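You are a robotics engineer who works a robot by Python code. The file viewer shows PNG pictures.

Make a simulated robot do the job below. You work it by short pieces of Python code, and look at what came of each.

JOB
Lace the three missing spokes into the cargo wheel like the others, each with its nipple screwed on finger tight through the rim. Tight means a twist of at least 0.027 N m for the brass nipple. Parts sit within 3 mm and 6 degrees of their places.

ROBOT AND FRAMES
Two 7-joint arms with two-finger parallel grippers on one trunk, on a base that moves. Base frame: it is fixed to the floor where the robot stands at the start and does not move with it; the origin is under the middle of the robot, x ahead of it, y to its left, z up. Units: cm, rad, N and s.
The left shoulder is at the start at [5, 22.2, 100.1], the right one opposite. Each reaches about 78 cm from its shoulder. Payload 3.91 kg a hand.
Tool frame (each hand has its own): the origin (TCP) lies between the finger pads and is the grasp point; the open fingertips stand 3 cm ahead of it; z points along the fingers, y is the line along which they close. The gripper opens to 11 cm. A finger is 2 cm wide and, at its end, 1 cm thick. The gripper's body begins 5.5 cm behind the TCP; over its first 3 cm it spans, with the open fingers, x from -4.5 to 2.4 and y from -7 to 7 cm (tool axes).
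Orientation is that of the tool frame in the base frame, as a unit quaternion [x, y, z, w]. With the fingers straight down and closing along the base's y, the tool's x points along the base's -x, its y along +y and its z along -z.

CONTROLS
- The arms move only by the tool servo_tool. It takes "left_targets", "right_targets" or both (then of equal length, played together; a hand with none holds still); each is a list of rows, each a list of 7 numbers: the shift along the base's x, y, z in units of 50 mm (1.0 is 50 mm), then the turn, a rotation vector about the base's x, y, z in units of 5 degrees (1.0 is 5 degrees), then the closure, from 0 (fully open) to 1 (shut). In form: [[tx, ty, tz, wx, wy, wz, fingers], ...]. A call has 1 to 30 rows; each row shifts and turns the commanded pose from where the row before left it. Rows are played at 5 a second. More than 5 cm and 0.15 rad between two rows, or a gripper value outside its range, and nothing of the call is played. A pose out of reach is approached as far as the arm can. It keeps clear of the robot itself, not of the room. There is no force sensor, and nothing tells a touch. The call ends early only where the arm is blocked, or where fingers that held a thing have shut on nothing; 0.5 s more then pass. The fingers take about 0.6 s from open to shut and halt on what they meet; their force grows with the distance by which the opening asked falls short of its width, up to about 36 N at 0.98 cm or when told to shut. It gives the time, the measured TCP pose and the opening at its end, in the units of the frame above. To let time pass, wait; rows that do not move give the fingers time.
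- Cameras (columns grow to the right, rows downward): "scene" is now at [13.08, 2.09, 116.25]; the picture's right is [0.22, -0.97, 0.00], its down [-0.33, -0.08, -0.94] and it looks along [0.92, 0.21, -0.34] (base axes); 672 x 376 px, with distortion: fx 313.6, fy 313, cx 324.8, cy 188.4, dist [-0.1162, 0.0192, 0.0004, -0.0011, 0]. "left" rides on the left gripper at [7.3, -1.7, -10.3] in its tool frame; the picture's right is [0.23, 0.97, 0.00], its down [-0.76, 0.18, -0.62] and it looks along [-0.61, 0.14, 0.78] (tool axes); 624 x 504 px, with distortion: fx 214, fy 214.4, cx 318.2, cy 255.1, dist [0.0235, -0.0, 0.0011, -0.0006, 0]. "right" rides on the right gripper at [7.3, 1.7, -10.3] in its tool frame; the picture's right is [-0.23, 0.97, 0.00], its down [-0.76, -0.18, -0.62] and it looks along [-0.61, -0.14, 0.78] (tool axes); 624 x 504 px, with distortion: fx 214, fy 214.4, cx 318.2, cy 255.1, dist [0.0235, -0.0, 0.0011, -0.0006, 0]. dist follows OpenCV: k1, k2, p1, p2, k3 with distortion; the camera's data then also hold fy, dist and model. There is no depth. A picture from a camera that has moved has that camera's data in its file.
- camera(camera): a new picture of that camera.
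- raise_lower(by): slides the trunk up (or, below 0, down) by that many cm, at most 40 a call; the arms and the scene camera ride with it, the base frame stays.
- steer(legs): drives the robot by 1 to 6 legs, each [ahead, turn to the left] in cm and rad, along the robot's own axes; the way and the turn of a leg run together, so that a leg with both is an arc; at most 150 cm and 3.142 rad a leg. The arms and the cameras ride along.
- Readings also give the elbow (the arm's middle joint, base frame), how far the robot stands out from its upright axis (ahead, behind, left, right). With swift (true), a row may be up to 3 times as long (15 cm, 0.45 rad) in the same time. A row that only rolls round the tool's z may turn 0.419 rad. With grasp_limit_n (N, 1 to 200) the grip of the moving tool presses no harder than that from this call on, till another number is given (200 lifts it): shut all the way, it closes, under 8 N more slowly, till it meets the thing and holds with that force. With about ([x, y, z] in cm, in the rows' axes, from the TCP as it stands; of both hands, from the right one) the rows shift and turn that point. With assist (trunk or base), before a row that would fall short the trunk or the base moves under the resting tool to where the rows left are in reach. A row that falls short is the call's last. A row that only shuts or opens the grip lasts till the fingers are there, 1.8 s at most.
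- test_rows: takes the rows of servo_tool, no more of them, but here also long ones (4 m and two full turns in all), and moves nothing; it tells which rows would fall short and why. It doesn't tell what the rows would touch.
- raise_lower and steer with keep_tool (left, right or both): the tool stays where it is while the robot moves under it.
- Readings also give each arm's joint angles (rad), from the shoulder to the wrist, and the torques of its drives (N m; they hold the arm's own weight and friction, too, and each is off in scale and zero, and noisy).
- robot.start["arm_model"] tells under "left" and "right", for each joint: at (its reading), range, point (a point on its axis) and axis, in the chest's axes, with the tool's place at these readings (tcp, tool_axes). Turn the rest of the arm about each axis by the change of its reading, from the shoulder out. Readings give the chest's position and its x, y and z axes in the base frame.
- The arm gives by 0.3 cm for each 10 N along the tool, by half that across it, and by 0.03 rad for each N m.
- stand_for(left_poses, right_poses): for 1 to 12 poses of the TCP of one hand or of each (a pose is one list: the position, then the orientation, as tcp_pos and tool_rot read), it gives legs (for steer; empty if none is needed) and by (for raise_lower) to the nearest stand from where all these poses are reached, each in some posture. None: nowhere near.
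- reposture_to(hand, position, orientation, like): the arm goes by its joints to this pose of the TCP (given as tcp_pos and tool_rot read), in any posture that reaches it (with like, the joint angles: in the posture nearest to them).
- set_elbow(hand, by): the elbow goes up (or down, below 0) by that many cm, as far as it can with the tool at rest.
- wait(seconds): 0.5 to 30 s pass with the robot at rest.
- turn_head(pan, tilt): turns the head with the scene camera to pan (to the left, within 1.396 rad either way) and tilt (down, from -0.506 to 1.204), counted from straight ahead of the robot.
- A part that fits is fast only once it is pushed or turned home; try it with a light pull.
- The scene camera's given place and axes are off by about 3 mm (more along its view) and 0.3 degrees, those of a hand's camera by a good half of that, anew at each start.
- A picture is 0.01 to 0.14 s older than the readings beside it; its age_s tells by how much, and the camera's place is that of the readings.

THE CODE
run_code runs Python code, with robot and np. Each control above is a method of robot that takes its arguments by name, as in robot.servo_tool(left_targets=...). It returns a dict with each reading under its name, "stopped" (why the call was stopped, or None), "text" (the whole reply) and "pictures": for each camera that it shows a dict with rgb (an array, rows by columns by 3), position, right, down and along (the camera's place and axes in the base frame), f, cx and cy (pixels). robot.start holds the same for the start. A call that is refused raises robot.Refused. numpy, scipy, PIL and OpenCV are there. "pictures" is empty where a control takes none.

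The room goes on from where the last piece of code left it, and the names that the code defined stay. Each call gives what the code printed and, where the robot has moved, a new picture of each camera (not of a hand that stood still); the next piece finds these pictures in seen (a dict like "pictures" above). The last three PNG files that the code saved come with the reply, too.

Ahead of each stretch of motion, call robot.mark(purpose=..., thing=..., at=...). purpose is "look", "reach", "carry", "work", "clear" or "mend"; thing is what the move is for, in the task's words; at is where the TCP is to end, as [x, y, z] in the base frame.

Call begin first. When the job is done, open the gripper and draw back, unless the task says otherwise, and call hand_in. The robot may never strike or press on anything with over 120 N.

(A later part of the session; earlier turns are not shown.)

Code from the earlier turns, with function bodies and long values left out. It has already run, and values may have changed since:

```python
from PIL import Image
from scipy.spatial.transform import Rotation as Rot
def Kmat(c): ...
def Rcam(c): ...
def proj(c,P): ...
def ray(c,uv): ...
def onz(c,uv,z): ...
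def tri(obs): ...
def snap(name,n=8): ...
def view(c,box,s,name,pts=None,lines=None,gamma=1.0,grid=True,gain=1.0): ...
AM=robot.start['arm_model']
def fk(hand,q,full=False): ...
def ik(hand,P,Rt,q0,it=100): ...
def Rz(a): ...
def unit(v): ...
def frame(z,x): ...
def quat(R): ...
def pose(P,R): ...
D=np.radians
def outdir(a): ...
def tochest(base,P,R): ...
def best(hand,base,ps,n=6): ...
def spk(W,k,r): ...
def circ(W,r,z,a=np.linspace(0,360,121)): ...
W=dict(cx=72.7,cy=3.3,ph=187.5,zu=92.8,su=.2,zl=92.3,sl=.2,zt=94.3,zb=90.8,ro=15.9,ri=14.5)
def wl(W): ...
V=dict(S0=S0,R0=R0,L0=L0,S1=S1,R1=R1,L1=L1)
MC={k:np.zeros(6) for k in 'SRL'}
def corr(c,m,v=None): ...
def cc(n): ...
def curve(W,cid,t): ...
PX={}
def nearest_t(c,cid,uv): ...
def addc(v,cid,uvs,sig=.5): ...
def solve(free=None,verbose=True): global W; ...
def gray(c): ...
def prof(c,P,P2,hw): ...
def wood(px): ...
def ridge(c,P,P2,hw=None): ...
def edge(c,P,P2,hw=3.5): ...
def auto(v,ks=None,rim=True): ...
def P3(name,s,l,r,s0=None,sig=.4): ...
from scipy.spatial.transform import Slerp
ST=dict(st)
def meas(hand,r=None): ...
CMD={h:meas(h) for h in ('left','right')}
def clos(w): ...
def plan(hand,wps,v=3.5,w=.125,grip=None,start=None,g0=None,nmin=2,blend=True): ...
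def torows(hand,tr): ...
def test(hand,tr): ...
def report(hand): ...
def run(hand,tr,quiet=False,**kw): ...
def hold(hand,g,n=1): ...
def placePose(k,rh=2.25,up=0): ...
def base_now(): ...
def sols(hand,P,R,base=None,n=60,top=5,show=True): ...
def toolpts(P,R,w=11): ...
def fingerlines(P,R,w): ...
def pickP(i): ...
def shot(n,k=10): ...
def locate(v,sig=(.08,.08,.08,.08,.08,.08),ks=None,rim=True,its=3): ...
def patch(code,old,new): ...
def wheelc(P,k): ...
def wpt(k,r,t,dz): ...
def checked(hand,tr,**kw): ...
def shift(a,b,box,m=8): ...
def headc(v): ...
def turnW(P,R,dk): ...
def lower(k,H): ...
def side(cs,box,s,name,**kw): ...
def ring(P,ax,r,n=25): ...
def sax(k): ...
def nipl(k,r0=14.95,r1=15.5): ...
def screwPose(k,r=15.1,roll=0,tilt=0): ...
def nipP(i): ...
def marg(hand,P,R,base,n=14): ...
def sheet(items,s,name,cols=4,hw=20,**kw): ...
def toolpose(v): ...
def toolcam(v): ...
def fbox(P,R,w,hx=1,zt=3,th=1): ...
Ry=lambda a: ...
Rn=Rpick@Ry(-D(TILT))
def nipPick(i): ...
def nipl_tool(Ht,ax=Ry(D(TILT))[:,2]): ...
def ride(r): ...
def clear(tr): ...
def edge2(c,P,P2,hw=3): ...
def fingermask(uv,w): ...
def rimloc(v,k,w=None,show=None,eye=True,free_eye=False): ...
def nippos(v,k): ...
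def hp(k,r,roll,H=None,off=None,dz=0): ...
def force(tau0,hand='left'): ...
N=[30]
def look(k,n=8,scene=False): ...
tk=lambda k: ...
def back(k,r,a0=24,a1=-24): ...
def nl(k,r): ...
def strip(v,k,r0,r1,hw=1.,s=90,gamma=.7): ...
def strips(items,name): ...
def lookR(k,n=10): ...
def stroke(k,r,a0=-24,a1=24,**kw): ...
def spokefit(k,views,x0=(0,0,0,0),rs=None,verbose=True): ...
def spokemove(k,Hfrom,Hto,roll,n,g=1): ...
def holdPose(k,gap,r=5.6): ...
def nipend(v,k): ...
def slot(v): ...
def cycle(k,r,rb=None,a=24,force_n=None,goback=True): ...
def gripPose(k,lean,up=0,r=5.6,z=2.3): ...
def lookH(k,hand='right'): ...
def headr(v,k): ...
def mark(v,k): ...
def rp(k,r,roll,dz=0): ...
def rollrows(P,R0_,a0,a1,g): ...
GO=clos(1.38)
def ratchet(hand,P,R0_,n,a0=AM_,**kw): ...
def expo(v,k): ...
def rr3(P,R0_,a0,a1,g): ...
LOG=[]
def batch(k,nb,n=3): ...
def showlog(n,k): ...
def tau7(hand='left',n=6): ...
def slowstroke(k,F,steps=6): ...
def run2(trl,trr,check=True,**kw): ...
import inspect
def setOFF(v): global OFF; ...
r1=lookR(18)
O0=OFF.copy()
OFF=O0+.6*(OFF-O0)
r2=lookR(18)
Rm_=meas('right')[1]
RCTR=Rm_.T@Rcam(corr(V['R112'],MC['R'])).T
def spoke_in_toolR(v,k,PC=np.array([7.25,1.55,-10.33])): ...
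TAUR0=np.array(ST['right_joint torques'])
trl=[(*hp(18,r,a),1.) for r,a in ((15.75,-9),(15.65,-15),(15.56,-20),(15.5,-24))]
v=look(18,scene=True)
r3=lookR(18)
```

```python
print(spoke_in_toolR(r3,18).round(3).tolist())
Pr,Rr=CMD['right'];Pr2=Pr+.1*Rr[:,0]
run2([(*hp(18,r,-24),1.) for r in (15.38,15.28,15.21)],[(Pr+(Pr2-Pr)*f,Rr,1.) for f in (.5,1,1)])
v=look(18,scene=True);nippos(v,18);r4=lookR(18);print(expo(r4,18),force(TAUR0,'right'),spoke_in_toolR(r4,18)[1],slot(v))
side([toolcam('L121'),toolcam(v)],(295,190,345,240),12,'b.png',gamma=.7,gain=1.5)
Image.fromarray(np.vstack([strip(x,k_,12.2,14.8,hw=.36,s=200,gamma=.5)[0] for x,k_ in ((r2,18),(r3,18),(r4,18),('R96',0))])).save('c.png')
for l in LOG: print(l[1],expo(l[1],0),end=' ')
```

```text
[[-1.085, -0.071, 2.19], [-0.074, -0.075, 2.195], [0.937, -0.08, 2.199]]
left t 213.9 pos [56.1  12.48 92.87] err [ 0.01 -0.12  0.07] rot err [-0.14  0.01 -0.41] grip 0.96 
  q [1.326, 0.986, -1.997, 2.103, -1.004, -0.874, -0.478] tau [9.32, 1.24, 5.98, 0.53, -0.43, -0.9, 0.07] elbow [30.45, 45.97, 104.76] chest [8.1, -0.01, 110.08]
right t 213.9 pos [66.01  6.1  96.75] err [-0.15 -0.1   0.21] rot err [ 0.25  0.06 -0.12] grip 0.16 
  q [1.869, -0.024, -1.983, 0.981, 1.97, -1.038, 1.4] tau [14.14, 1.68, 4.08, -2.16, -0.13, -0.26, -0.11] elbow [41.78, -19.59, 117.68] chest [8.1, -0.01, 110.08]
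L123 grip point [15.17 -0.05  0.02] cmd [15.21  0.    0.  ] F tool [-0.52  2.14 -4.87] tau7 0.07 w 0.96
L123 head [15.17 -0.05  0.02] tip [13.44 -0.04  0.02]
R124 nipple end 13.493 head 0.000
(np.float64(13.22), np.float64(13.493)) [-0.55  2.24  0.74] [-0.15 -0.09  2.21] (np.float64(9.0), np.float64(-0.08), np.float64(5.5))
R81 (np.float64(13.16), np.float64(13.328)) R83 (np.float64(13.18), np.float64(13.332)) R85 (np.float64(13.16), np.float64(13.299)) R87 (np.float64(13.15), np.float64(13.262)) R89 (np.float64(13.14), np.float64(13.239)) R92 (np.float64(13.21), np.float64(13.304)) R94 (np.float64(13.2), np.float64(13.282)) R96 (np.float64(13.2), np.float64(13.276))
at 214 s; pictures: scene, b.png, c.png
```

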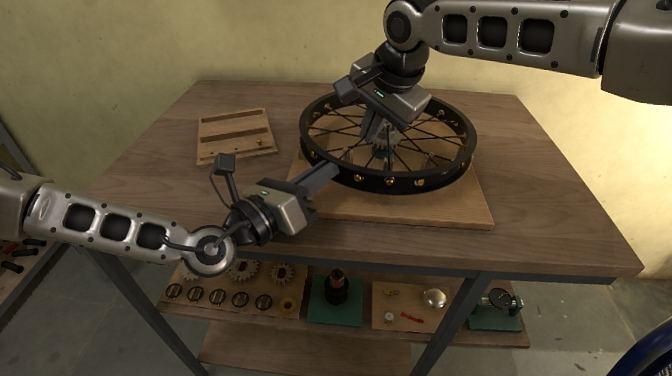

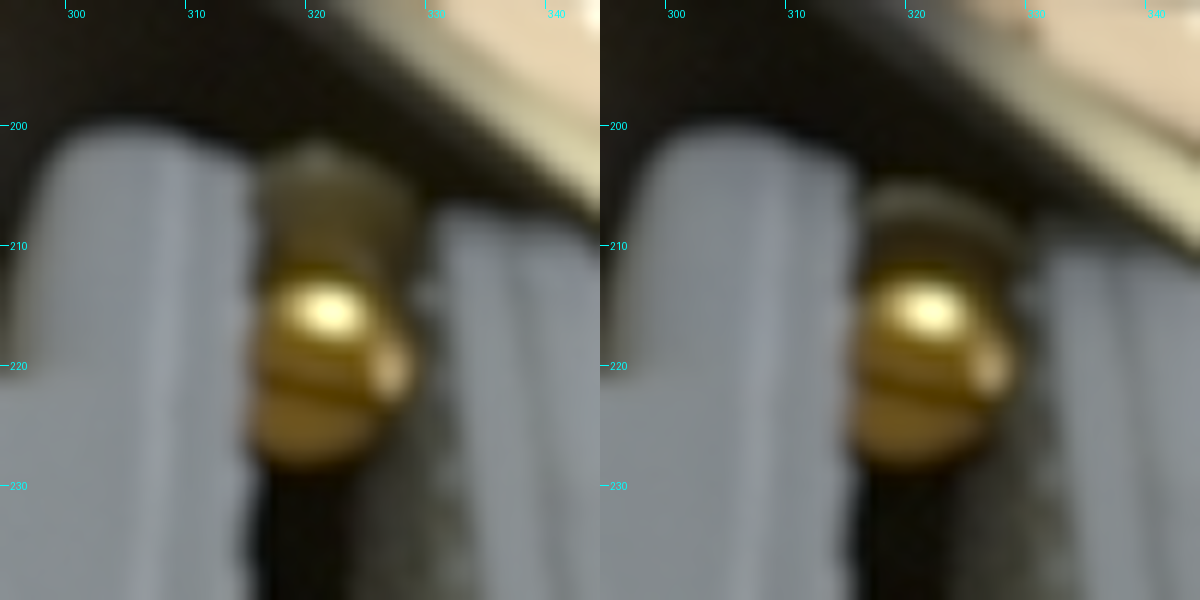

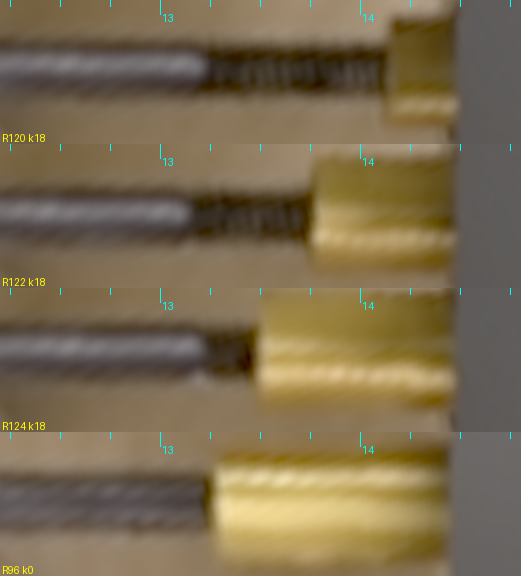

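```python
OFF=OFF+.04*tk(18)
Pc,Rc=rp(18,15.23,0,dz=-.07)
tr=plan('left',[(Pc,Rc),(Pc,Rc@Rz(D(24)))],w=.14)
run('left',tr,grasp_limit_n=9)
v=look(18);r5=lookR(18);print(expo(r5,18),slot(v));SL=[slot(v)[0]]
side([toolcam('L123'),toolcam(v)],(295,190,345,240),12,'b.png',gamma=.7,gain=1.5)
```

```text
left t 215.9 pos [56.06 12.54 92.87] err [0.06 0.05 0.12] rot err [ 0.2  -0.35 -0.06] grip 0.96 
  q [1.428, 0.932, -2.124, 2.119, -0.934, -0.991, -1.326] tau [8.13, 0.26, 4.14, 1.08, -0.4, -0.26, -0.04] elbow [31.86, 45.13, 106.49] chest [8.07, -0.12, 110.09]
L125 grip point [15.17  0.02 -0.02] cmd [15.23 -0.   -0.07] F tool [ 2.42 -1.12 -3.41] tau7 -0.04 w 0.96
R126 nipple end 13.482 head 0.000
(np.float64(13.21), np.float64(13.482)) (np.float64(6.0), np.float64(-0.08), np.float64(5.5))
at 216 s; pictures: scene, left, b.png
```

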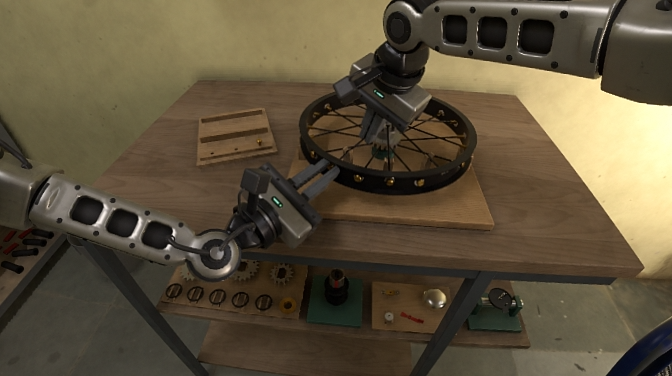

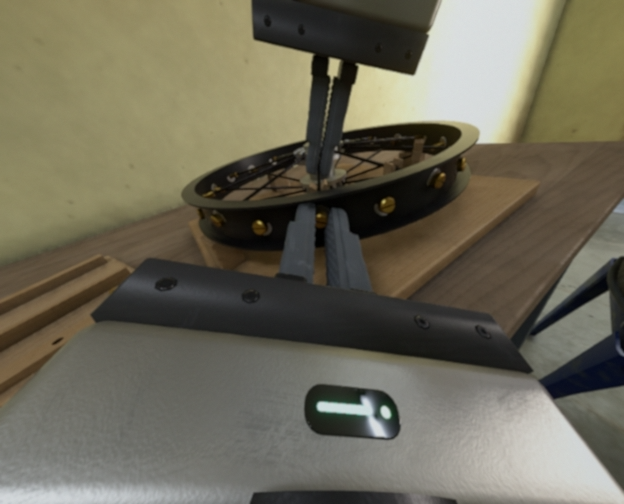

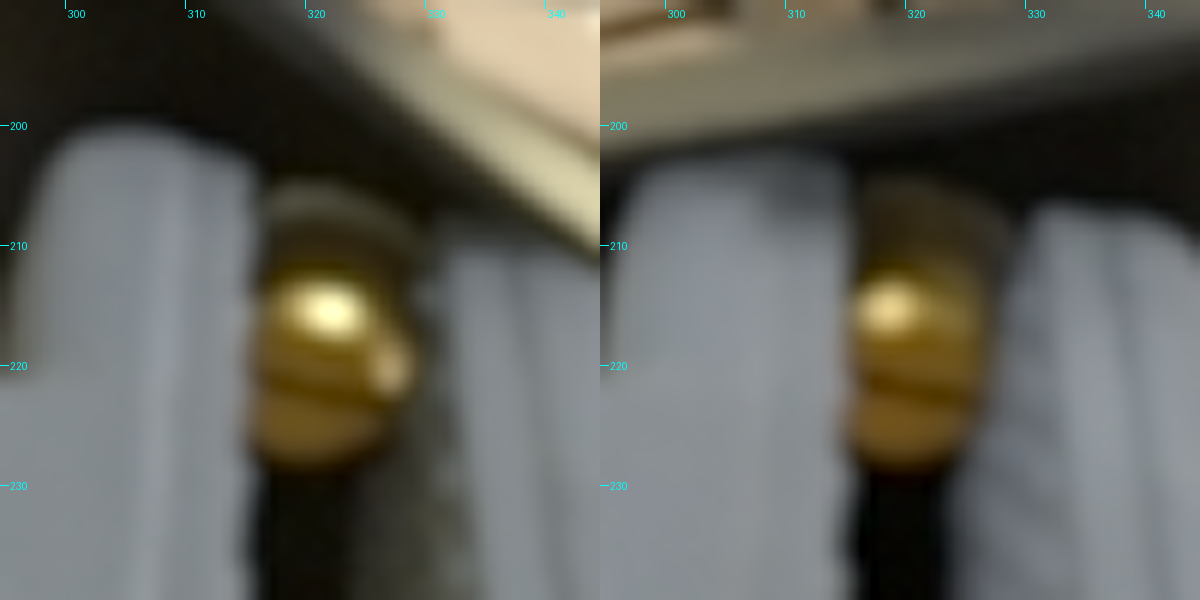

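```python
batch(18,1,n=1);batch(18,1,n=2);showlog(2,18)
```

```text
L127 grip point [15.14 -0.04 -0.08] cmd [15.23 -0.   -0.07] F tool [ 0.65  0.07 -2.06] tau7 0.04 w 0.96
R128 nipple end 13.474 head 0.000
   mark,end [13.21, 13.474] slot 39.0 6.0 advance 33.0 of 48
L129 grip point [15.2   0.01 -0.14] cmd [15.23 -0.   -0.07] F tool [ 0.09 -1.2  -3.68] tau7 0.07 w 0.97
R130 nipple end 13.462 head 0.000
   mark,end [13.21, 13.462] slot 141.0 5.5 advance 102.0 of 96
at 224 s; pictures: scene, a.png, b.png
```

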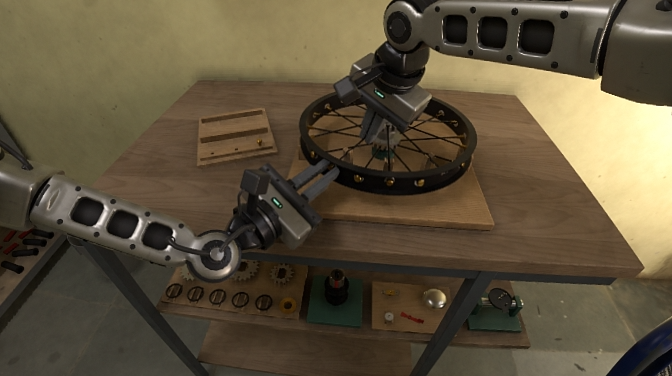

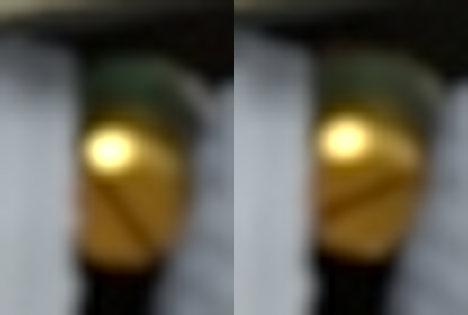

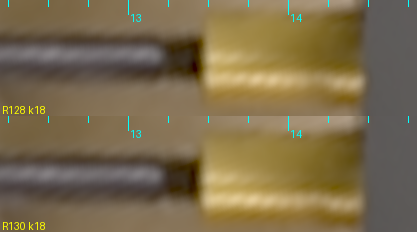

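```python
batch(18,7);showlog(7,18)
```

```text
L131 grip point [15.2   0.02 -0.05] cmd [15.23 -0.   -0.07] F tool [ 0.17 -1.5  -5.71] tau7 -0.01 w 0.96
R132 nipple end 13.443 head 0.000
   mark,end [13.21, 13.443] slot 87.0 2.2 advance 126.0 of 144
L133 grip point [15.14  0.05 -0.05] cmd [15.23 -0.   -0.07] F tool [ 2.23 -0.52 -2.31] tau7 -0.02 w 0.97
R134 nipple end 13.461 head 0.000
   mark,end [13.26, 13.461] slot 33.0 6.0 advance 126.0 of 144
L135 grip point [15.22  0.01 -0.07] cmd [15.23 -0.   -0.07] F tool [ 0.41 -0.56 -2.82] tau7 -0.03 w 0.97
R136 nipple end 13.422 head 0.000
   mark,end [13.24, 13.422] slot 3.0 6.0 advance 150.0 of 144
L137 grip point [15.17  0.   -0.07] cmd [15.23 -0.   -0.07] F tool [ 0.1  -0.4  -3.08] tau7 0.05 w 0.96
R138 nipple end 13.405 head 0.000
   mark,end [13.25, 13.405] slot 138.0 5.7 advance 135.0 of 144
L139 grip point [15.17  0.04 -0.05] cmd [15.23 -0.   -0.07] F tool [ 2.48 -1.12 -2.96] tau7 0.09 w 0.97
R140 nipple end 13.358 head 0.000
   mark,end [13.23, 13.358] slot 90.0 4.9 advance 132.0 of 144
L141 grip point [15.2  -0.03 -0.02] cmd [15.23 -0.   -0.07] F tool [ 0.72  0.25 -2.28] tau7 -0.02 w 0.96
R142 nipple end 13.308 head 0.000
   mark,end [13.2, 13.308] slot 39.0 6.0 advance 129.0 of 144
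L143 grip point [15.15  0.03 -0.07] cmd [15.23 -0.   -0.07] F tool [ 2.38 -1.17 -2.98] tau7 0.03 w 0.96
R144 nipple end 13.326 head 0.000
   mark,end [13.24, 13.326] slot 12.0 5.9 advance 153.0 of 144
at 274 s; pictures: scene, a.png, b.png
```

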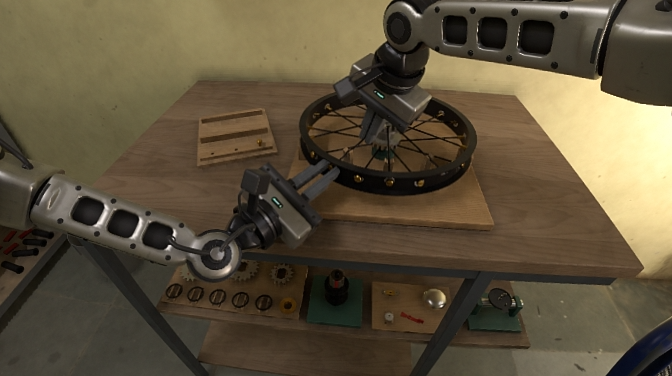

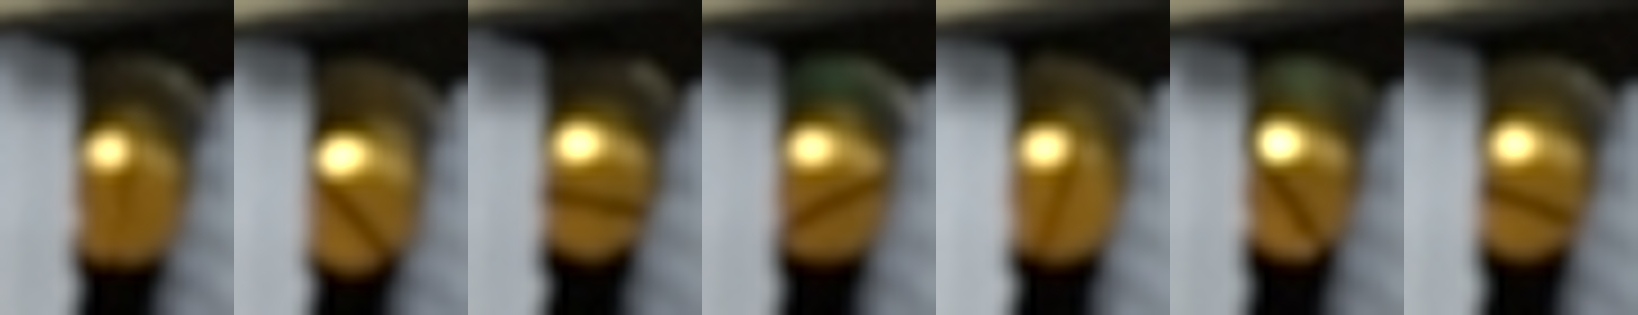

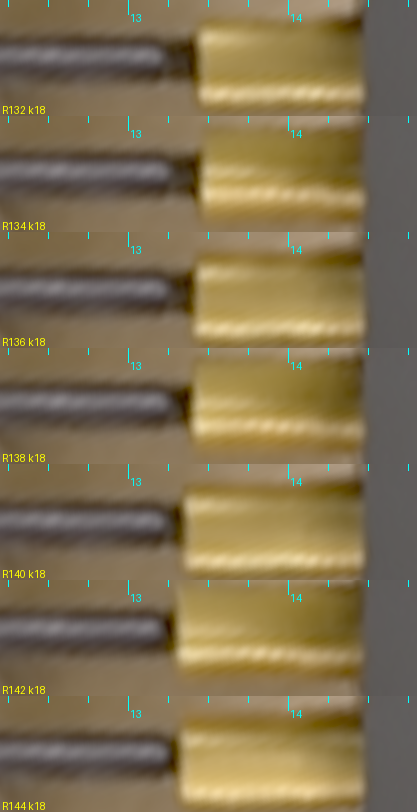

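```python
for i in range(4):
    s0=SL[0];batch(18,1,n=2);adv=(SL[0]-s0+20)%180-20
    if adv<70: break
showlog(i+2,18)
```

```text
L145 grip point [15.17  0.01 -0.05] cmd [15.23 -0.   -0.07] F tool [ 0.55  0.04 -2.11] tau7 -0.02 w 0.96
R146 nipple end 13.314 head 0.000
   mark,end [13.24, 13.314] slot 105.0 5.1 advance 93.0 of 96
L147 grip point [15.19 -0.02 -0.12] cmd [15.23 -0.   -0.07] F tool [-0.   -0.42 -1.88] tau7 0.03 w 0.97
R148 nipple end 13.305 head 0.000
   mark,end [13.24, 13.305] slot 12.0 6.0 advance 87.0 of 96
L149 grip point [15.21  0.03 -0.09] cmd [15.23 -0.   -0.07] F tool [ 0.68 -0.1  -6.01] tau7 0.01 w 0.96
R150 nipple end 13.294 head 0.000
   mark,end [13.24, 13.294] slot 108.0 5.5 advance 96.0 of 96
L151 grip point [15.16 -0.05 -0.13] cmd [15.23 -0.   -0.07] F tool [ 0.27  0.33 -3.92] tau7 -0.01 w 1.0
R152 nipple end 13.251 head 0.000
   mark,end [13.2, 13.251] slot 135.0 5.9 advance 27.0 of 96
at 295 s; pictures: scene, a.png, b.png
```

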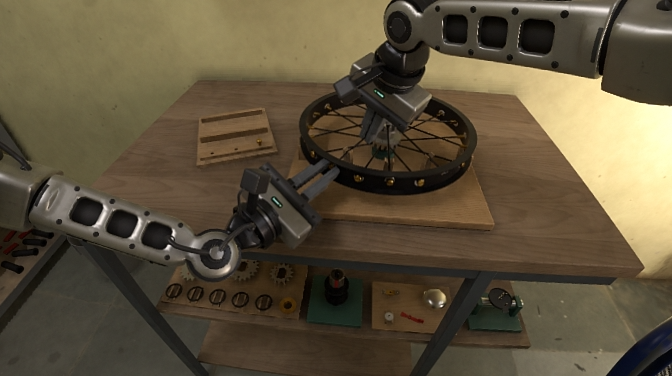

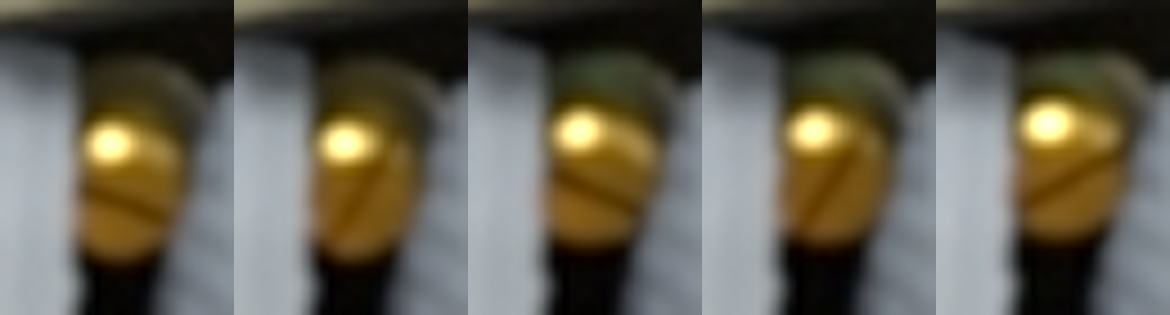

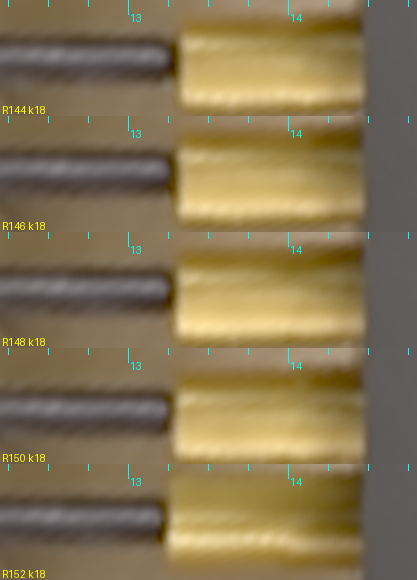

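```python
rr_=slowstroke(18,9,steps=8)
print([ (k_,expo(rr_,k_)) for k_ in (18,0,16)])
```

```text
L153 grip point [15.14 -0.13 -0.07] cmd [15.23 -0.   -0.07] F tool [ 0.92  0.7  -0.5 ] tau7 -0.06 w 1.41
tau7 [-0.03, -0.06, -0.09, -0.04, -0.05, -0.03, -0.06, -0.02] -0.048 slot in hand [0.0, 171.0, 171.0, 168.0, 162.0, 156.0, 150.0, 147.0, 138.0] w 1.01
R163 nipple end 13.245 head 0.000
(np.float64(13.2), np.float64(13.245))
[(18, (np.float64(13.2), np.float64(13.245))), (0, (np.float64(13.22), np.float64(13.303))), (16, (np.float64(13.23), np.float64(13.329)))]
at 301 s; pictures: scene, a.png
```

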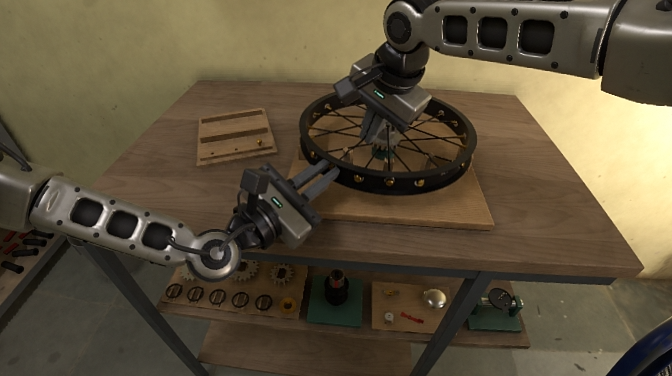

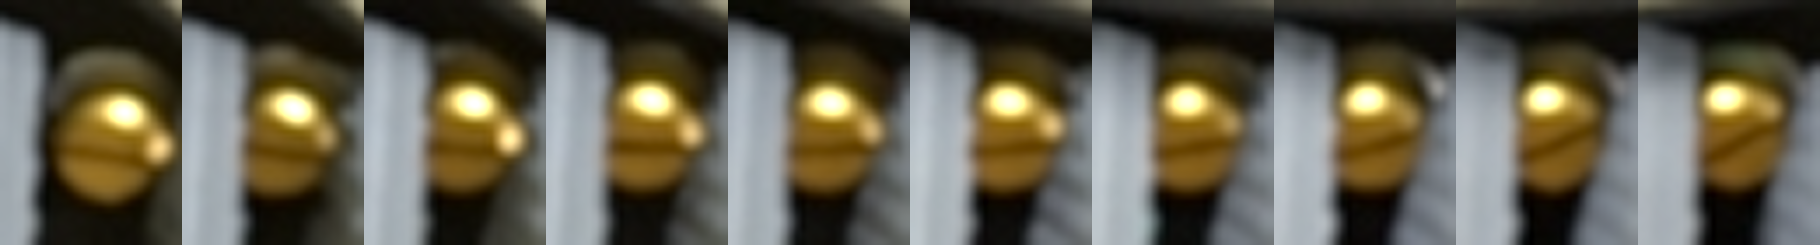

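```python
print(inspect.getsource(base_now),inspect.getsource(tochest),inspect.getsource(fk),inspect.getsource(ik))
for h in ('left','right'):
    print(h,AM[h]['range'],np.array(AM[h]['point']).round(1).tolist(),AM[h]['tcp'])
print(base_now(),ST['stands out'],ST['trunk travel left (down, up)'],ST['robot x, y, heading'])
def RnH(hd,tilt=5): return frame([0,0,-1],[np.cos(D(hd)),np.sin(D(hd)),0])@Ry(-D(tilt))
print(RnH(30.7),Rn)
def nipPickH(hd,tilt=5,zh=2.72): R=RnH(hd,tilt);return np.r_[PX['n2'][:2],88.68]-zh*R[:,2],R
q7=lambda PR:list(map(float,PR[0]))+Rot.from_matrix(PR[1]).as_quat().tolist()
for hd in (40,70):
    r=robot.stand_for(left_poses=[q7(gripPose(2,-20))],right_poses=[q7(nipPickH(hd)),q7(screwPose(2,15.1,24,5)),q7(screwPose(2,15.1,-24,5))]);print(hd,r['text'])
r=robot.stand_for(right_poses=[q7(nipPickH(50))]);print(r['text'])
r=robot.stand_for(right_poses=[q7(gripPose(2,20))],left_poses=[q7(screwPose(2,18,0,5)),q7(screwPose(2,15.1,24,5)),q7(screwPose(2,15.1,-24,5))]);print(r['text'])
```

```text
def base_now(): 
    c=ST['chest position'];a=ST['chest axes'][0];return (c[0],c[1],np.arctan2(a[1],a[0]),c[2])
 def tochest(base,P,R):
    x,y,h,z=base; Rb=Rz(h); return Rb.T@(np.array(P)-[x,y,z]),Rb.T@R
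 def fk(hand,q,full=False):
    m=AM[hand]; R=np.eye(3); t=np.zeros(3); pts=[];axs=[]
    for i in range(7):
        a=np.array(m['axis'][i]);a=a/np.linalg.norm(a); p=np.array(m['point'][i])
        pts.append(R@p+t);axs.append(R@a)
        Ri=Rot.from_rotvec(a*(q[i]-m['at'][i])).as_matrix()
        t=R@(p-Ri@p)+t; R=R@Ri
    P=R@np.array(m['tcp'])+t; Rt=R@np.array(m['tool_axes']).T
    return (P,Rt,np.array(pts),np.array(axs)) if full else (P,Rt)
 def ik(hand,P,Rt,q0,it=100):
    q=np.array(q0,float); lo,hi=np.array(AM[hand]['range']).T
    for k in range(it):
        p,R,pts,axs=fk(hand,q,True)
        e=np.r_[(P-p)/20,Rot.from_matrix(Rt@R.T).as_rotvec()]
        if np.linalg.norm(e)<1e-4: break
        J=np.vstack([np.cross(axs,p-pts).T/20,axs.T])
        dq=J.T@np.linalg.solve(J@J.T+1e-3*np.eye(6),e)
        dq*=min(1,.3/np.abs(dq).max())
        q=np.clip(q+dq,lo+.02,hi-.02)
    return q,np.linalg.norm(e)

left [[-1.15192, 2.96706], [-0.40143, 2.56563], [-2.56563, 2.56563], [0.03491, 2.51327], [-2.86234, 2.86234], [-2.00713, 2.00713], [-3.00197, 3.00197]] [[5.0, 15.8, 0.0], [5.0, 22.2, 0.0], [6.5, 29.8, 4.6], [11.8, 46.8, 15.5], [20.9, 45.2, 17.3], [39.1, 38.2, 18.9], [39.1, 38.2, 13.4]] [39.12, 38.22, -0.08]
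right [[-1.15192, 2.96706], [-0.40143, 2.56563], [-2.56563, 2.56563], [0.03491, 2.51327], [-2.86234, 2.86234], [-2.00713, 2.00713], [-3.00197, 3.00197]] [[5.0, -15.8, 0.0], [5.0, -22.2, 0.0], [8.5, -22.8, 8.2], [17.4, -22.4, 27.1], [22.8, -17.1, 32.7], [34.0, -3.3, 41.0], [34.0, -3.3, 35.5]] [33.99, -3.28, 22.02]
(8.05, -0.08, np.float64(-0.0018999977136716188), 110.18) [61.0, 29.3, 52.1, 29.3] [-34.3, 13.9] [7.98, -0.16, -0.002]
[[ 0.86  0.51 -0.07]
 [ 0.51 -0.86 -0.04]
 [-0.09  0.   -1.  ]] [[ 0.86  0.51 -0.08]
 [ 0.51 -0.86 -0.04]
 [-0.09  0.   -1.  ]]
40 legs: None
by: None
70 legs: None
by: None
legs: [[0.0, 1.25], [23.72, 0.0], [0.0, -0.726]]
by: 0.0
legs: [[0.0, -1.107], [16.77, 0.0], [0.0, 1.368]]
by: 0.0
at 301 s; pictures: scene
```

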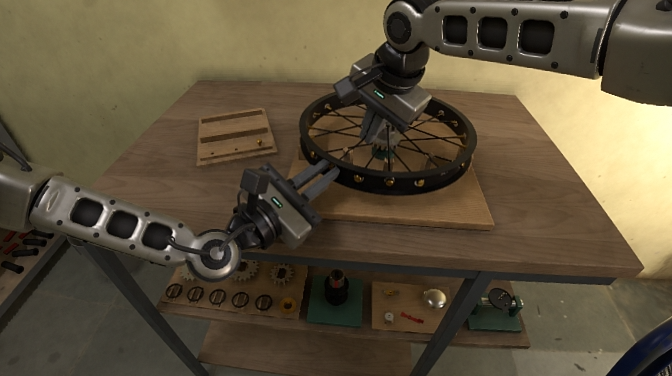

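```python
import time;t0=time.time()
print('A: left screws k=2 / right holds')
for b in [(8,0,-.3,110),(8,0,-.5,110),(8,0,-.7,110),(3,0,-.6,110),(3,0,-.8,110),(8,-3,-.6,104),(8,0,-.6,100)]:
    print(b,[round(marg('left',*screwPose(2,r,a,5),b,n=8),2) for r,a in ((15.1,-24),(15.1,24),(18,0))],[round(marg('right',*gripPose(2,l),b,n=6),2) for l in (20,35)])
print(time.time()-t0)
```

```text
A: left screws k=2 / right holds
(8, 0, -0.3, 110) [-1, -1, np.float64(0.02)] [-1, -1]
(8, 0, -0.5, 110) [-1, -1, np.float64(0.02)] [-1, -1]
(8, 0, -0.7, 110) [np.float64(0.02), np.float64(0.02), np.float64(0.02)] [-1, -1]
(3, 0, -0.6, 110) [np.float64(0.27), np.float64(0.02), np.float64(0.18)] [-1, -1]
(3, 0, -0.8, 110) [np.float64(0.31), np.float64(0.02), np.float64(0.06)] [-1, -1]
(8, -3, -0.6, 104) [np.float64(0.17), np.float64(0.14), np.float64(0.16)] [-1, -1]
(8, 0, -0.6, 100) [np.float64(0.02), np.float64(0.02), np.float64(0.02)] [-1, -1]
2.8834731578826904
at 301 s; pictures: none, as the robot has not moved
```

```python
t0=time.time()
print('B: right picks')
for b in [(20,0,.6,110),(19,4,.6,110),(17,3,.7,110),(16,4,.85,110),(14,3,1.,110),(20,5,.7,110)]:
    print(b,[round(marg('right',*nipPickH(hd),b,n=6),2) for hd in (30,55,80)],'screw',[round(marg('right',*screwPose(2,r,a,5),b,n=8),2) for r,a in ((15.1,-24),(15.1,24))])
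for b in [(8,0,0,110),(10,0,0,110)]:
    print(b,'screw',[round(marg('right',*screwPose(2,r,a,5),b,n=8),2) for r,a in ((15.1,-24),(15.1,24),(18,0))],[round(marg('left',*gripPose(2,l),b,n=6),2) for l in (0,-10,-20,-30)])
print(time.time()-t0)
```

```text
B: right picks
(20, 0, 0.6, 110) [-1, np.float64(0.3), np.float64(0.36)] screw [-1, -1]
(19, 4, 0.6, 110) [np.float64(0.13), np.float64(0.19), np.float64(0.22)] screw [np.float64(0.02), np.float64(0.02)]
(17, 3, 0.7, 110) [-1, -1, np.float64(0.25)] screw [np.float64(0.04), np.float64(0.08)]
(16, 4, 0.85, 110) [-1, np.float64(0.53), -1] screw [np.float64(0.05), np.float64(0.14)]
(14, 3, 1.0, 110) [np.float64(0.16), np.float64(0.11), np.float64(0.02)] screw [np.float64(0.14), np.float64(0.12)]
(20, 5, 0.7, 110) [np.float64(0.3), np.float64(0.52), np.float64(0.16)] screw [np.float64(0.04), np.float64(0.07)]
(8, 0, 0, 110) screw [np.float64(0.58), np.float64(0.62), np.float64(0.52)] [np.float64(0.17), np.float64(0.42), np.float64(0.27), np.float64(0.69)]
(10, 0, 0, 110) screw [np.float64(0.5), np.float64(0.54), np.float64(0.45)] [np.float64(0.04), np.float64(0.4), np.float64(0.57), np.float64(0.55)]
3.088831663131714
at 301 s; pictures: none, as the robot has not moved
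```

```python
Sv=[k for k in V if k[0]=='S'];print([(k,V[k]['position'].round(0).tolist(),np.round(V[k]['along'],2).tolist()) for k in Sv[:14]])
c=cc('S123')
C0=np.array([W['cx'],W['cy'],0])
for uv in [(230,375),(300,376),(405,376),(170,297),(408,338),(175,350),(410,365)]:
    print(uv,[(z,((onz(c,uv,z)-C0)@outdir(188)).round(1),((onz(c,uv,z)-C0)@outdir(98)).round(1)) for z in (10,20,30,50,60)])
view(c,(0,180,672,376),2.3,'a.png',gamma=.6)
```

```text
[('S0', [13.0, 2.0, 116.0], [0.92, 0.21, -0.34]), ('S1', [33.0, 2.0, 123.0], [0.73, 0.19, -0.66]), ('S2', [33.0, 2.0, 123.0], [0.73, 0.19, -0.66]), ('S5', [33.0, 2.0, 123.0], [0.73, 0.19, -0.66]), ('S6', [33.0, 2.0, 123.0], [0.73, 0.19, -0.66]), ('S7', [33.0, 2.0, 123.0], [0.73, 0.19, -0.66]), ('S8', [33.0, 2.0, 123.0], [0.73, 0.19, -0.66]), ('S11', [33.0, 2.0, 123.0], [0.73, 0.19, -0.66]), ('S12', [33.0, 2.0, 123.0], [0.73, 0.19, -0.66]), ('S18', [33.0, 2.0, 123.0], [0.73, 0.19, -0.66]), ('S22', [33.0, 2.0, 123.0], [0.73, 0.19, -0.66]), ('S25', [20.0, 2.0, 123.0], [0.73, 0.18, -0.66]), ('S26', [20.0, 2.0, 123.0], [0.73, 0.18, -0.66]), ('S27', [20.0, 2.0, 123.0], [0.73, 0.18, -0.66])]
(230, 375) [(10, array([21.]), array([41.1])), (20, array([23.7]), array([38.])), (30, array([26.3]), array([34.8])), (50, array([31.6]), array([28.5])), (60, array([34.3]), array([25.3]))]
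(300, 376) [(10, array([18.3]), array([17.8])), (20, array([21.2]), array([16.7])), (30, array([24.1]), array([15.6])), (50, array([29.8]), array([13.4])), (60, array([32.7]), array([12.3]))]
(405, 376) [(10, array([15.]), array([-17.])), (20, array([18.2]), array([-15.])), (30, array([21.4]), array([-13.])), (50, array([27.7]), array([-9.1])), (60, array([30.9]), array([-7.1]))]
(170, 297) [(10, array([-4.1]), array([74.7])), (20, array([0.8]), array([68.6])), (30, array([5.7]), array([62.4])), (50, array([15.4]), array([50.1])), (60, array([20.3]), array([44.]))]
(408, 338) [(10, array([1.7]), array([-18.8])), (20, array([6.]), array([-16.7])), (30, array([10.4]), array([-14.5])), (50, array([19.1]), array([-10.2])), (60, array([23.5]), array([-8.1]))]
(175, 350) [(10, array([15.8]), array([63.5])), (20, array([18.9]), array([58.3])), (30, array([22.]), array([53.2])), (50, array([28.3]), array([42.9])), (60, array([31.4]), array([37.7]))]
(410, 365) [(10, array([11.2]), array([-18.9])), (20, array([14.7]), array([-16.8])), (30, array([18.3]), array([-14.6])), (50, array([25.3]), array([-10.3])), (60, array([28.8]), array([-8.1]))]
at 301 s; pictures: a.png
```

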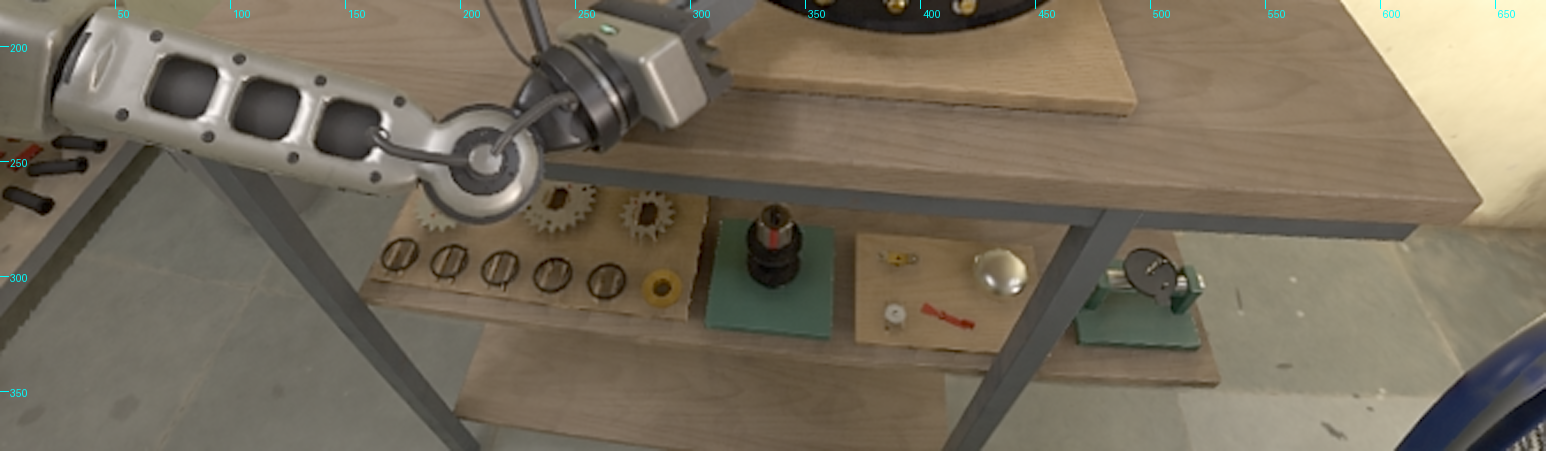

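```python
robot.mark(purpose='clear',thing='second nipple',at=rp(18,18.5,0)[0].tolist())
trl=hold('left',GO)+[(*rp(18,r,a,dz=-.07),GO) for r,a in ((15.4,18),(15.95,11),(17.,4),(18.5,0))]
run2(trl,hold('right',1.,2)+hold('right',clos(2.4),3))
v='R%d'%N[0];N[0]+=1;shot(v);locate(v,its=4,sig=(.2,.2,.2,.15,.15,.15));vr=v
vl='L%d'%N[0];N[0]+=1;shot(vl);rimloc(vl,18,eye=False)
print([(k_,expo(vr,k_)) for k_ in (18,0,16)])
strips([('R120',18),(vr,18),(vr,16),(vr,0)],'a.png')
view(cc(vl),(240,160,400,230),9,'b.png',gamma=.7,gain=1.3)
side([cc('R120'),cc(vr)],(300,235,345,295),14,'c.png',gamma=.7)
for b in [(16,2.5,.6,110),(17,3,.65,110),(17.5,3.5,.7,110),(18,3,.6,110)]:
    print(b,[round(marg('right',*nipPickH(hd),b,n=12),2) for hd in (150,170,190,210)])
```

```text
left t 302.7 pos [53.23 14.05 92.44] err [0.11 0.01 0.18] rot err [-0.03 -0.26  0.18] grip 1.42 
  q [1.328, 1.044, -2.07, 2.199, -1.018, -0.969, -0.935] tau [8.17, 0.83, 5.0, 2.19, -0.69, -0.64, -0.03] elbow [29.23, 47.0, 105.59] chest [8.04, -0.09, 110.13]
right t 302.7 pos [65.99  6.05 96.76] err [-0.17 -0.15  0.22] rot err [ 0.14  0.09 -0.14] grip 2.36 
  q [1.869, -0.024, -1.983, 0.981, 1.97, -1.04, 1.396] tau [14.42, 1.03, 4.62, -2.53, -0.13, 0.24, 0.02] elbow [41.39, -19.83, 117.81] chest [8.04, -0.09, 110.13]
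R164 cam in tool [  7.09   1.58 -10.26]
R164 98 med 0.11 [ 0.11 -0.06 -0.05 -0.08 -0.19 -0.07] sd [0.02 0.02 0.01 0.07 0.04 0.05]
L165 cam in tool [  7.24  -1.79 -10.3 ]
[(18, (np.float64(13.2), np.float64(13.248))), (0, (np.float64(13.23), np.float64(13.303))), (16, (np.float64(13.23), np.float64(13.326)))]
(16, 2.5, 0.6, 110) [np.float64(0.52), np.float64(0.5), -1, np.float64(0.47)]
(17, 3, 0.65, 110) [np.float64(0.3), np.float64(0.34), np.float64(0.39), -1]
(17.5, 3.5, 0.7, 110) [np.float64(0.54), np.float64(0.58), np.float64(0.32), np.float64(0.27)]
(18, 3, 0.6, 110) [np.float64(0.47), np.float64(0.27), np.float64(0.53), np.float64(0.52)]
at 303 s; pictures: scene, right, left, a.png, b.png, c.png
```

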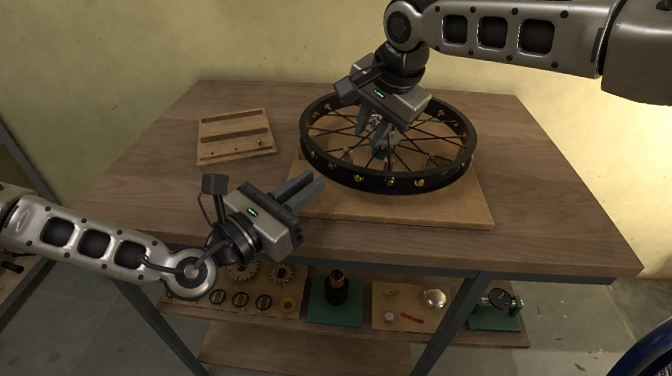

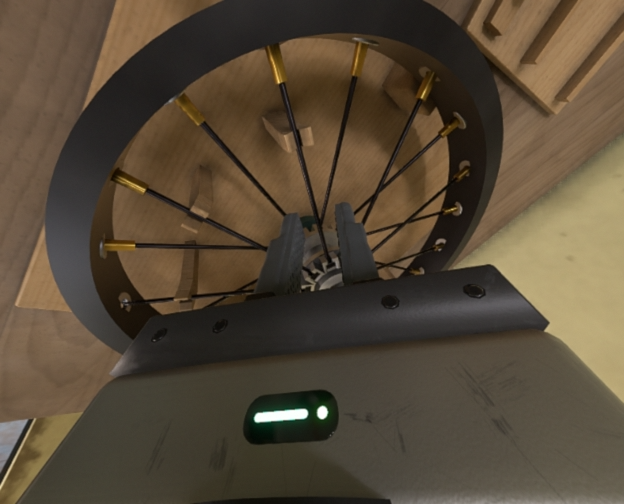

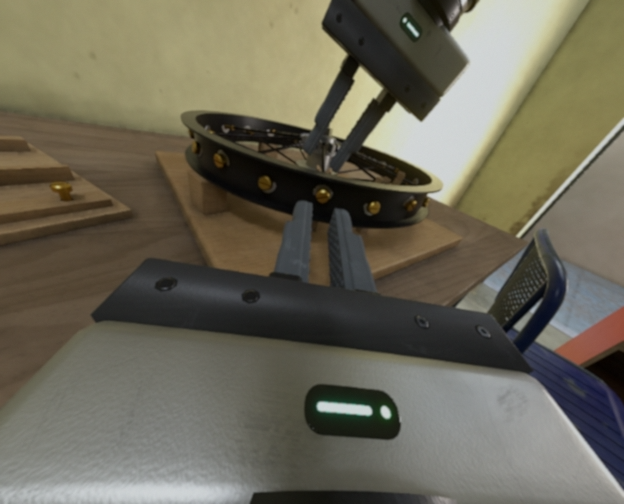

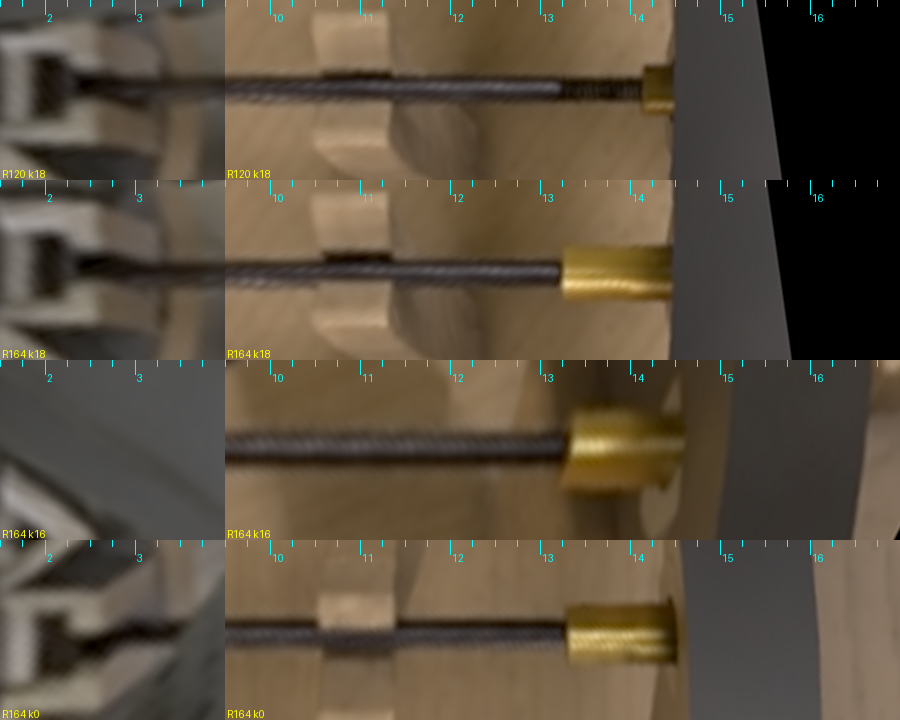

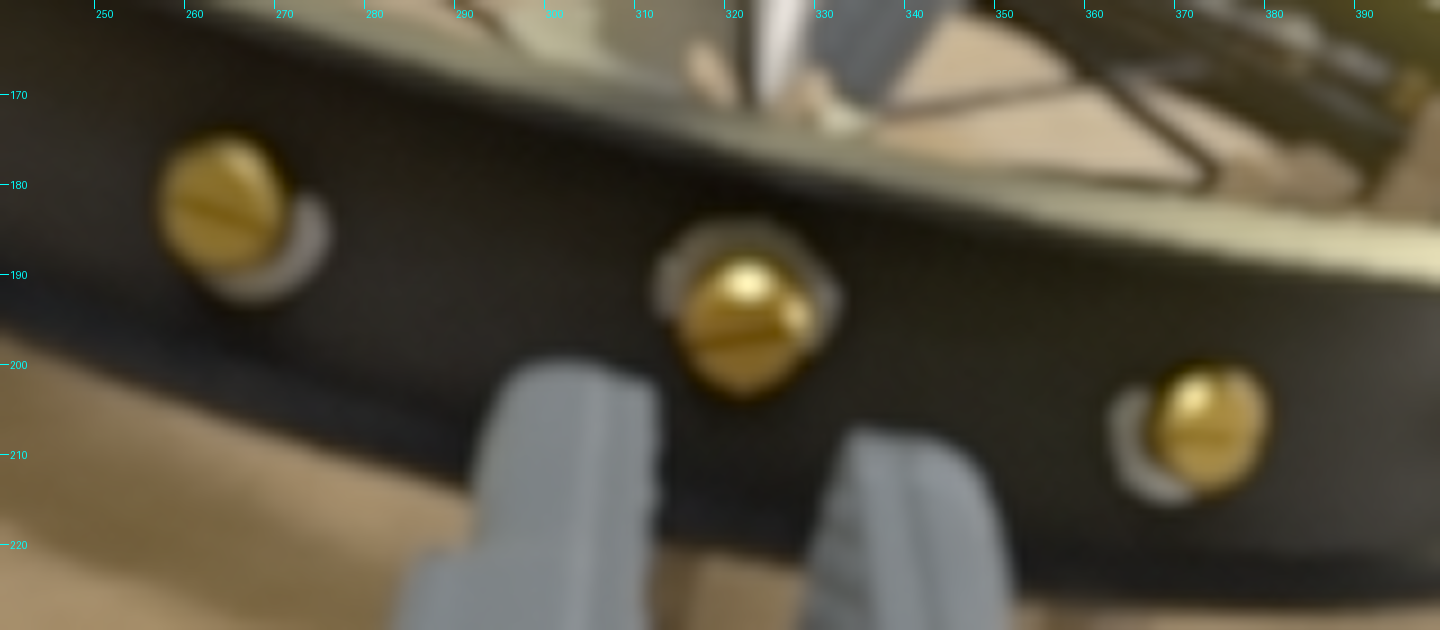

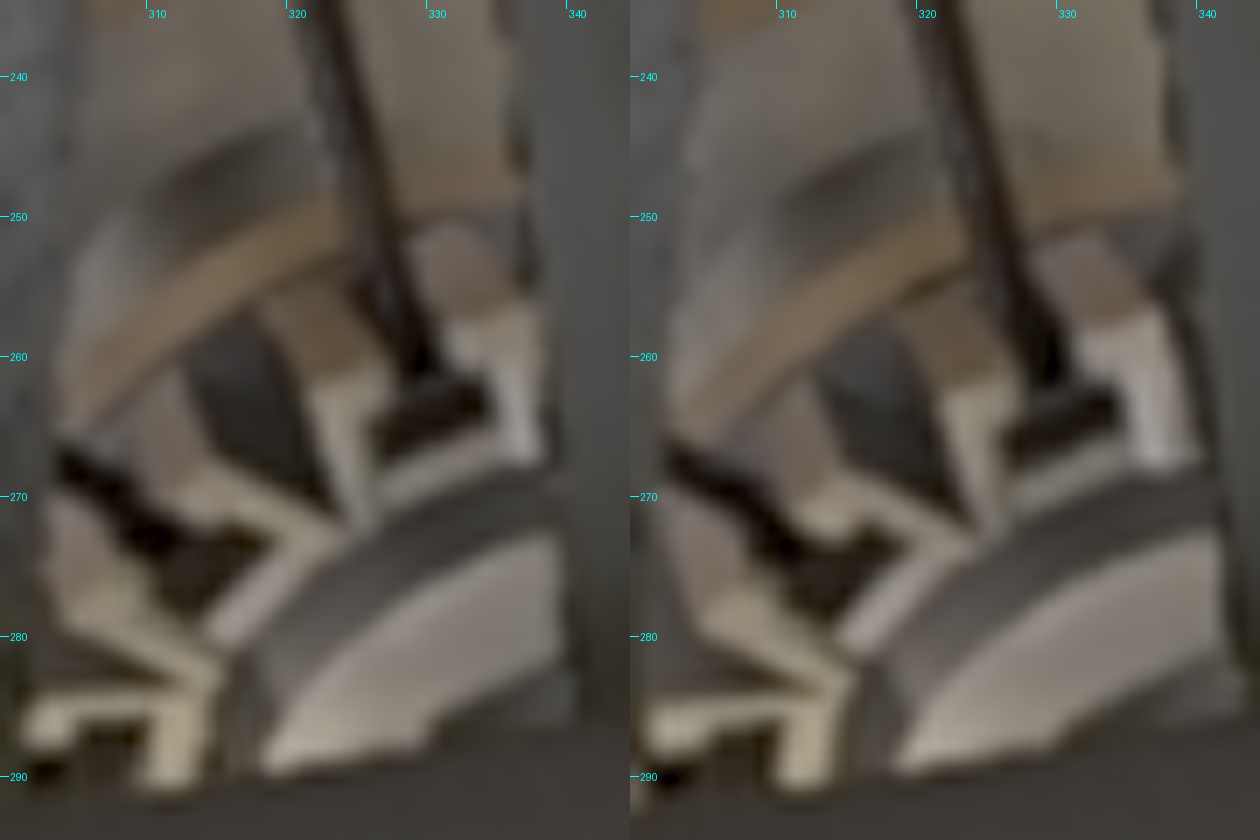

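```python
def arc(L,th,b=None):
    b=b or base_now();d=Rz(b[2])@np.array([L*np.sin(th)/th,L*(1-np.cos(th))/th,0]);return (b[0]+d[0],b[1]+d[1],b[2]+th,b[3])
for L,th in [(8,.55),(9,.6),(10,.6),(10,.65),(11,.55),(11,.65)]:
    b=arc(L,th);o=sols('right',*nipPickH(180),b,n=10,show=False)
    print(L,th,np.round(b,2),'q4',o[0][1][3].round(2) if o else None,'edge',((np.array([b[0],b[1],0])-C0)@outdir(188)-22.7).round(1))
B1=arc(10,.62);B0=base_now()
Pp,Rp=nipPickH(175)
pc,rc=tochest(B1,Pp+[0,0,14],Rp);Pr_=Rz(B0[2])@pc+[B0[0],B0[1],B0[3]];Rr_=Rz(B0[2])@rc;print(Pr_,Rr_)
P,R=CMD['right']
trr=plan('right',[(P-4*R[:,2],R),(np.array([63.5,0,104.5]),Slerp([0,1],Rot.from_matrix([R,Rr_]))(.35).as_matrix()),(Pr_,Rr_)],v=2.6,grip=clos(2.6))
Pl,Rl=CMD['left'];Rh=gripPose(2,-20)[1];print(gripPose(2,-20))
sl=Slerp([0,1],Rot.from_matrix([Rl,Rh]))
trl=plan('left',[(Pl+[-1.5,2,6],sl(.1).as_matrix()),(np.array([55,20,104.]),Rh)],w=.14,grip=clos(2.2))
print(len(trl),len(trr),clear(trl).T.round(1))
r=robot.test_rows(left_targets=torows('left',trl));print(r['text']);test('right',trr)
q=np.array(ST['left_joint angles'])
for P_,R_,_ in trl[::2]+trl[-1:]:
    q,e=ik('left',*tochest(B0,P_,R_),q);print(q.round(2),round(e,4))
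```

```text
8 0.55 [ 15.65   2.04   0.55 110.13] q4 0.77 edge 33.2
9 0.6 [ 16.51   2.51   0.6  110.13] q4 0.96 edge 32.2
10 0.6 [ 17.46   2.8    0.6  110.13] q4 1.03 edge 31.3
10 0.65 [ 17.36   3.03   0.65 110.13] q4 1.12 edge 31.3
11 0.55 [ 18.5    2.84   0.55 110.13] q4 0.99 edge 30.2
11 0.65 [ 18.29   3.34   0.65 110.13] q4 1.18 edge 30.4
[ 64.86  -9.16 105.39] [[-0.76  0.65  0.07]
 [ 0.65  0.76 -0.06]
 [-0.09  0.   -1.  ]]
(array([66.97,  0.47, 96.74]), array([[-0.71, -0.61,  0.34],
       [-0.68,  0.71, -0.15],
       [-0.15, -0.34, -0.93]]))
18 10 [[ 2.9  5.5  7.5  8.6  9.4 10.3 11.  11.3 11.4 11.7 11.9 12.2 12.6 12.8 13.  13.2 13.4 13.6]
 [ 3.7  5.6  7.4  8.8  9.1  9.4  9.5  9.7  9.8 10.1 10.3 10.6 11.  11.2 11.4 11.6 11.8 12. ]
 [ 1.4  2.7  4.1  4.5  4.6  4.7  4.8  4.9  5.   5.2  5.4  5.6  5.9  6.2  6.6  6.9  7.3  7.5]]
left hand would fall short: row 8, 9, 10, 11, 12, 13, 14, 15, 16, 17, 18 (row 8: joint 3, 7 at its end (1 is at the shoulder); short by 0.5 cm and 0.07 rad; another posture of the arm reaches the last pose; with assist the robot looks for a place from which the rows are in reach)
TEST every row is in reach
[ 1.39  1.11 -2.08  2.25 -0.99 -0.89 -0.98] 0.0
[ 1.63  1.3  -2.11  2.35 -0.83 -0.55 -1.18] 0.0
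[ 1.91  1.34 -2.24  2.32 -0.52 -0.25 -1.55] 0.0
[ 2.34  1.25 -2.55  2.26  0.3  -0.08 -2.41] 0.0666
[ 2.94  1.16 -2.55  2.4  -1.13  0.09 -1.07] 1.2262
[ 2.5   1.08 -2.55  2.11 -1.09  0.43 -1.17] 0.0001
[ 2.51  0.99 -2.49  2.03 -1.07  0.63 -1.31] 0.0
[ 2.53  0.88 -2.45  1.96 -1.08  0.8  -1.43] 0.0
[ 2.54  0.77 -2.44  1.91 -1.11  0.92 -1.54] 0.0
[ 2.54  0.74 -2.44  1.9  -1.12  0.95 -1.57] 0.0
at 303 s; pictures: scene
```

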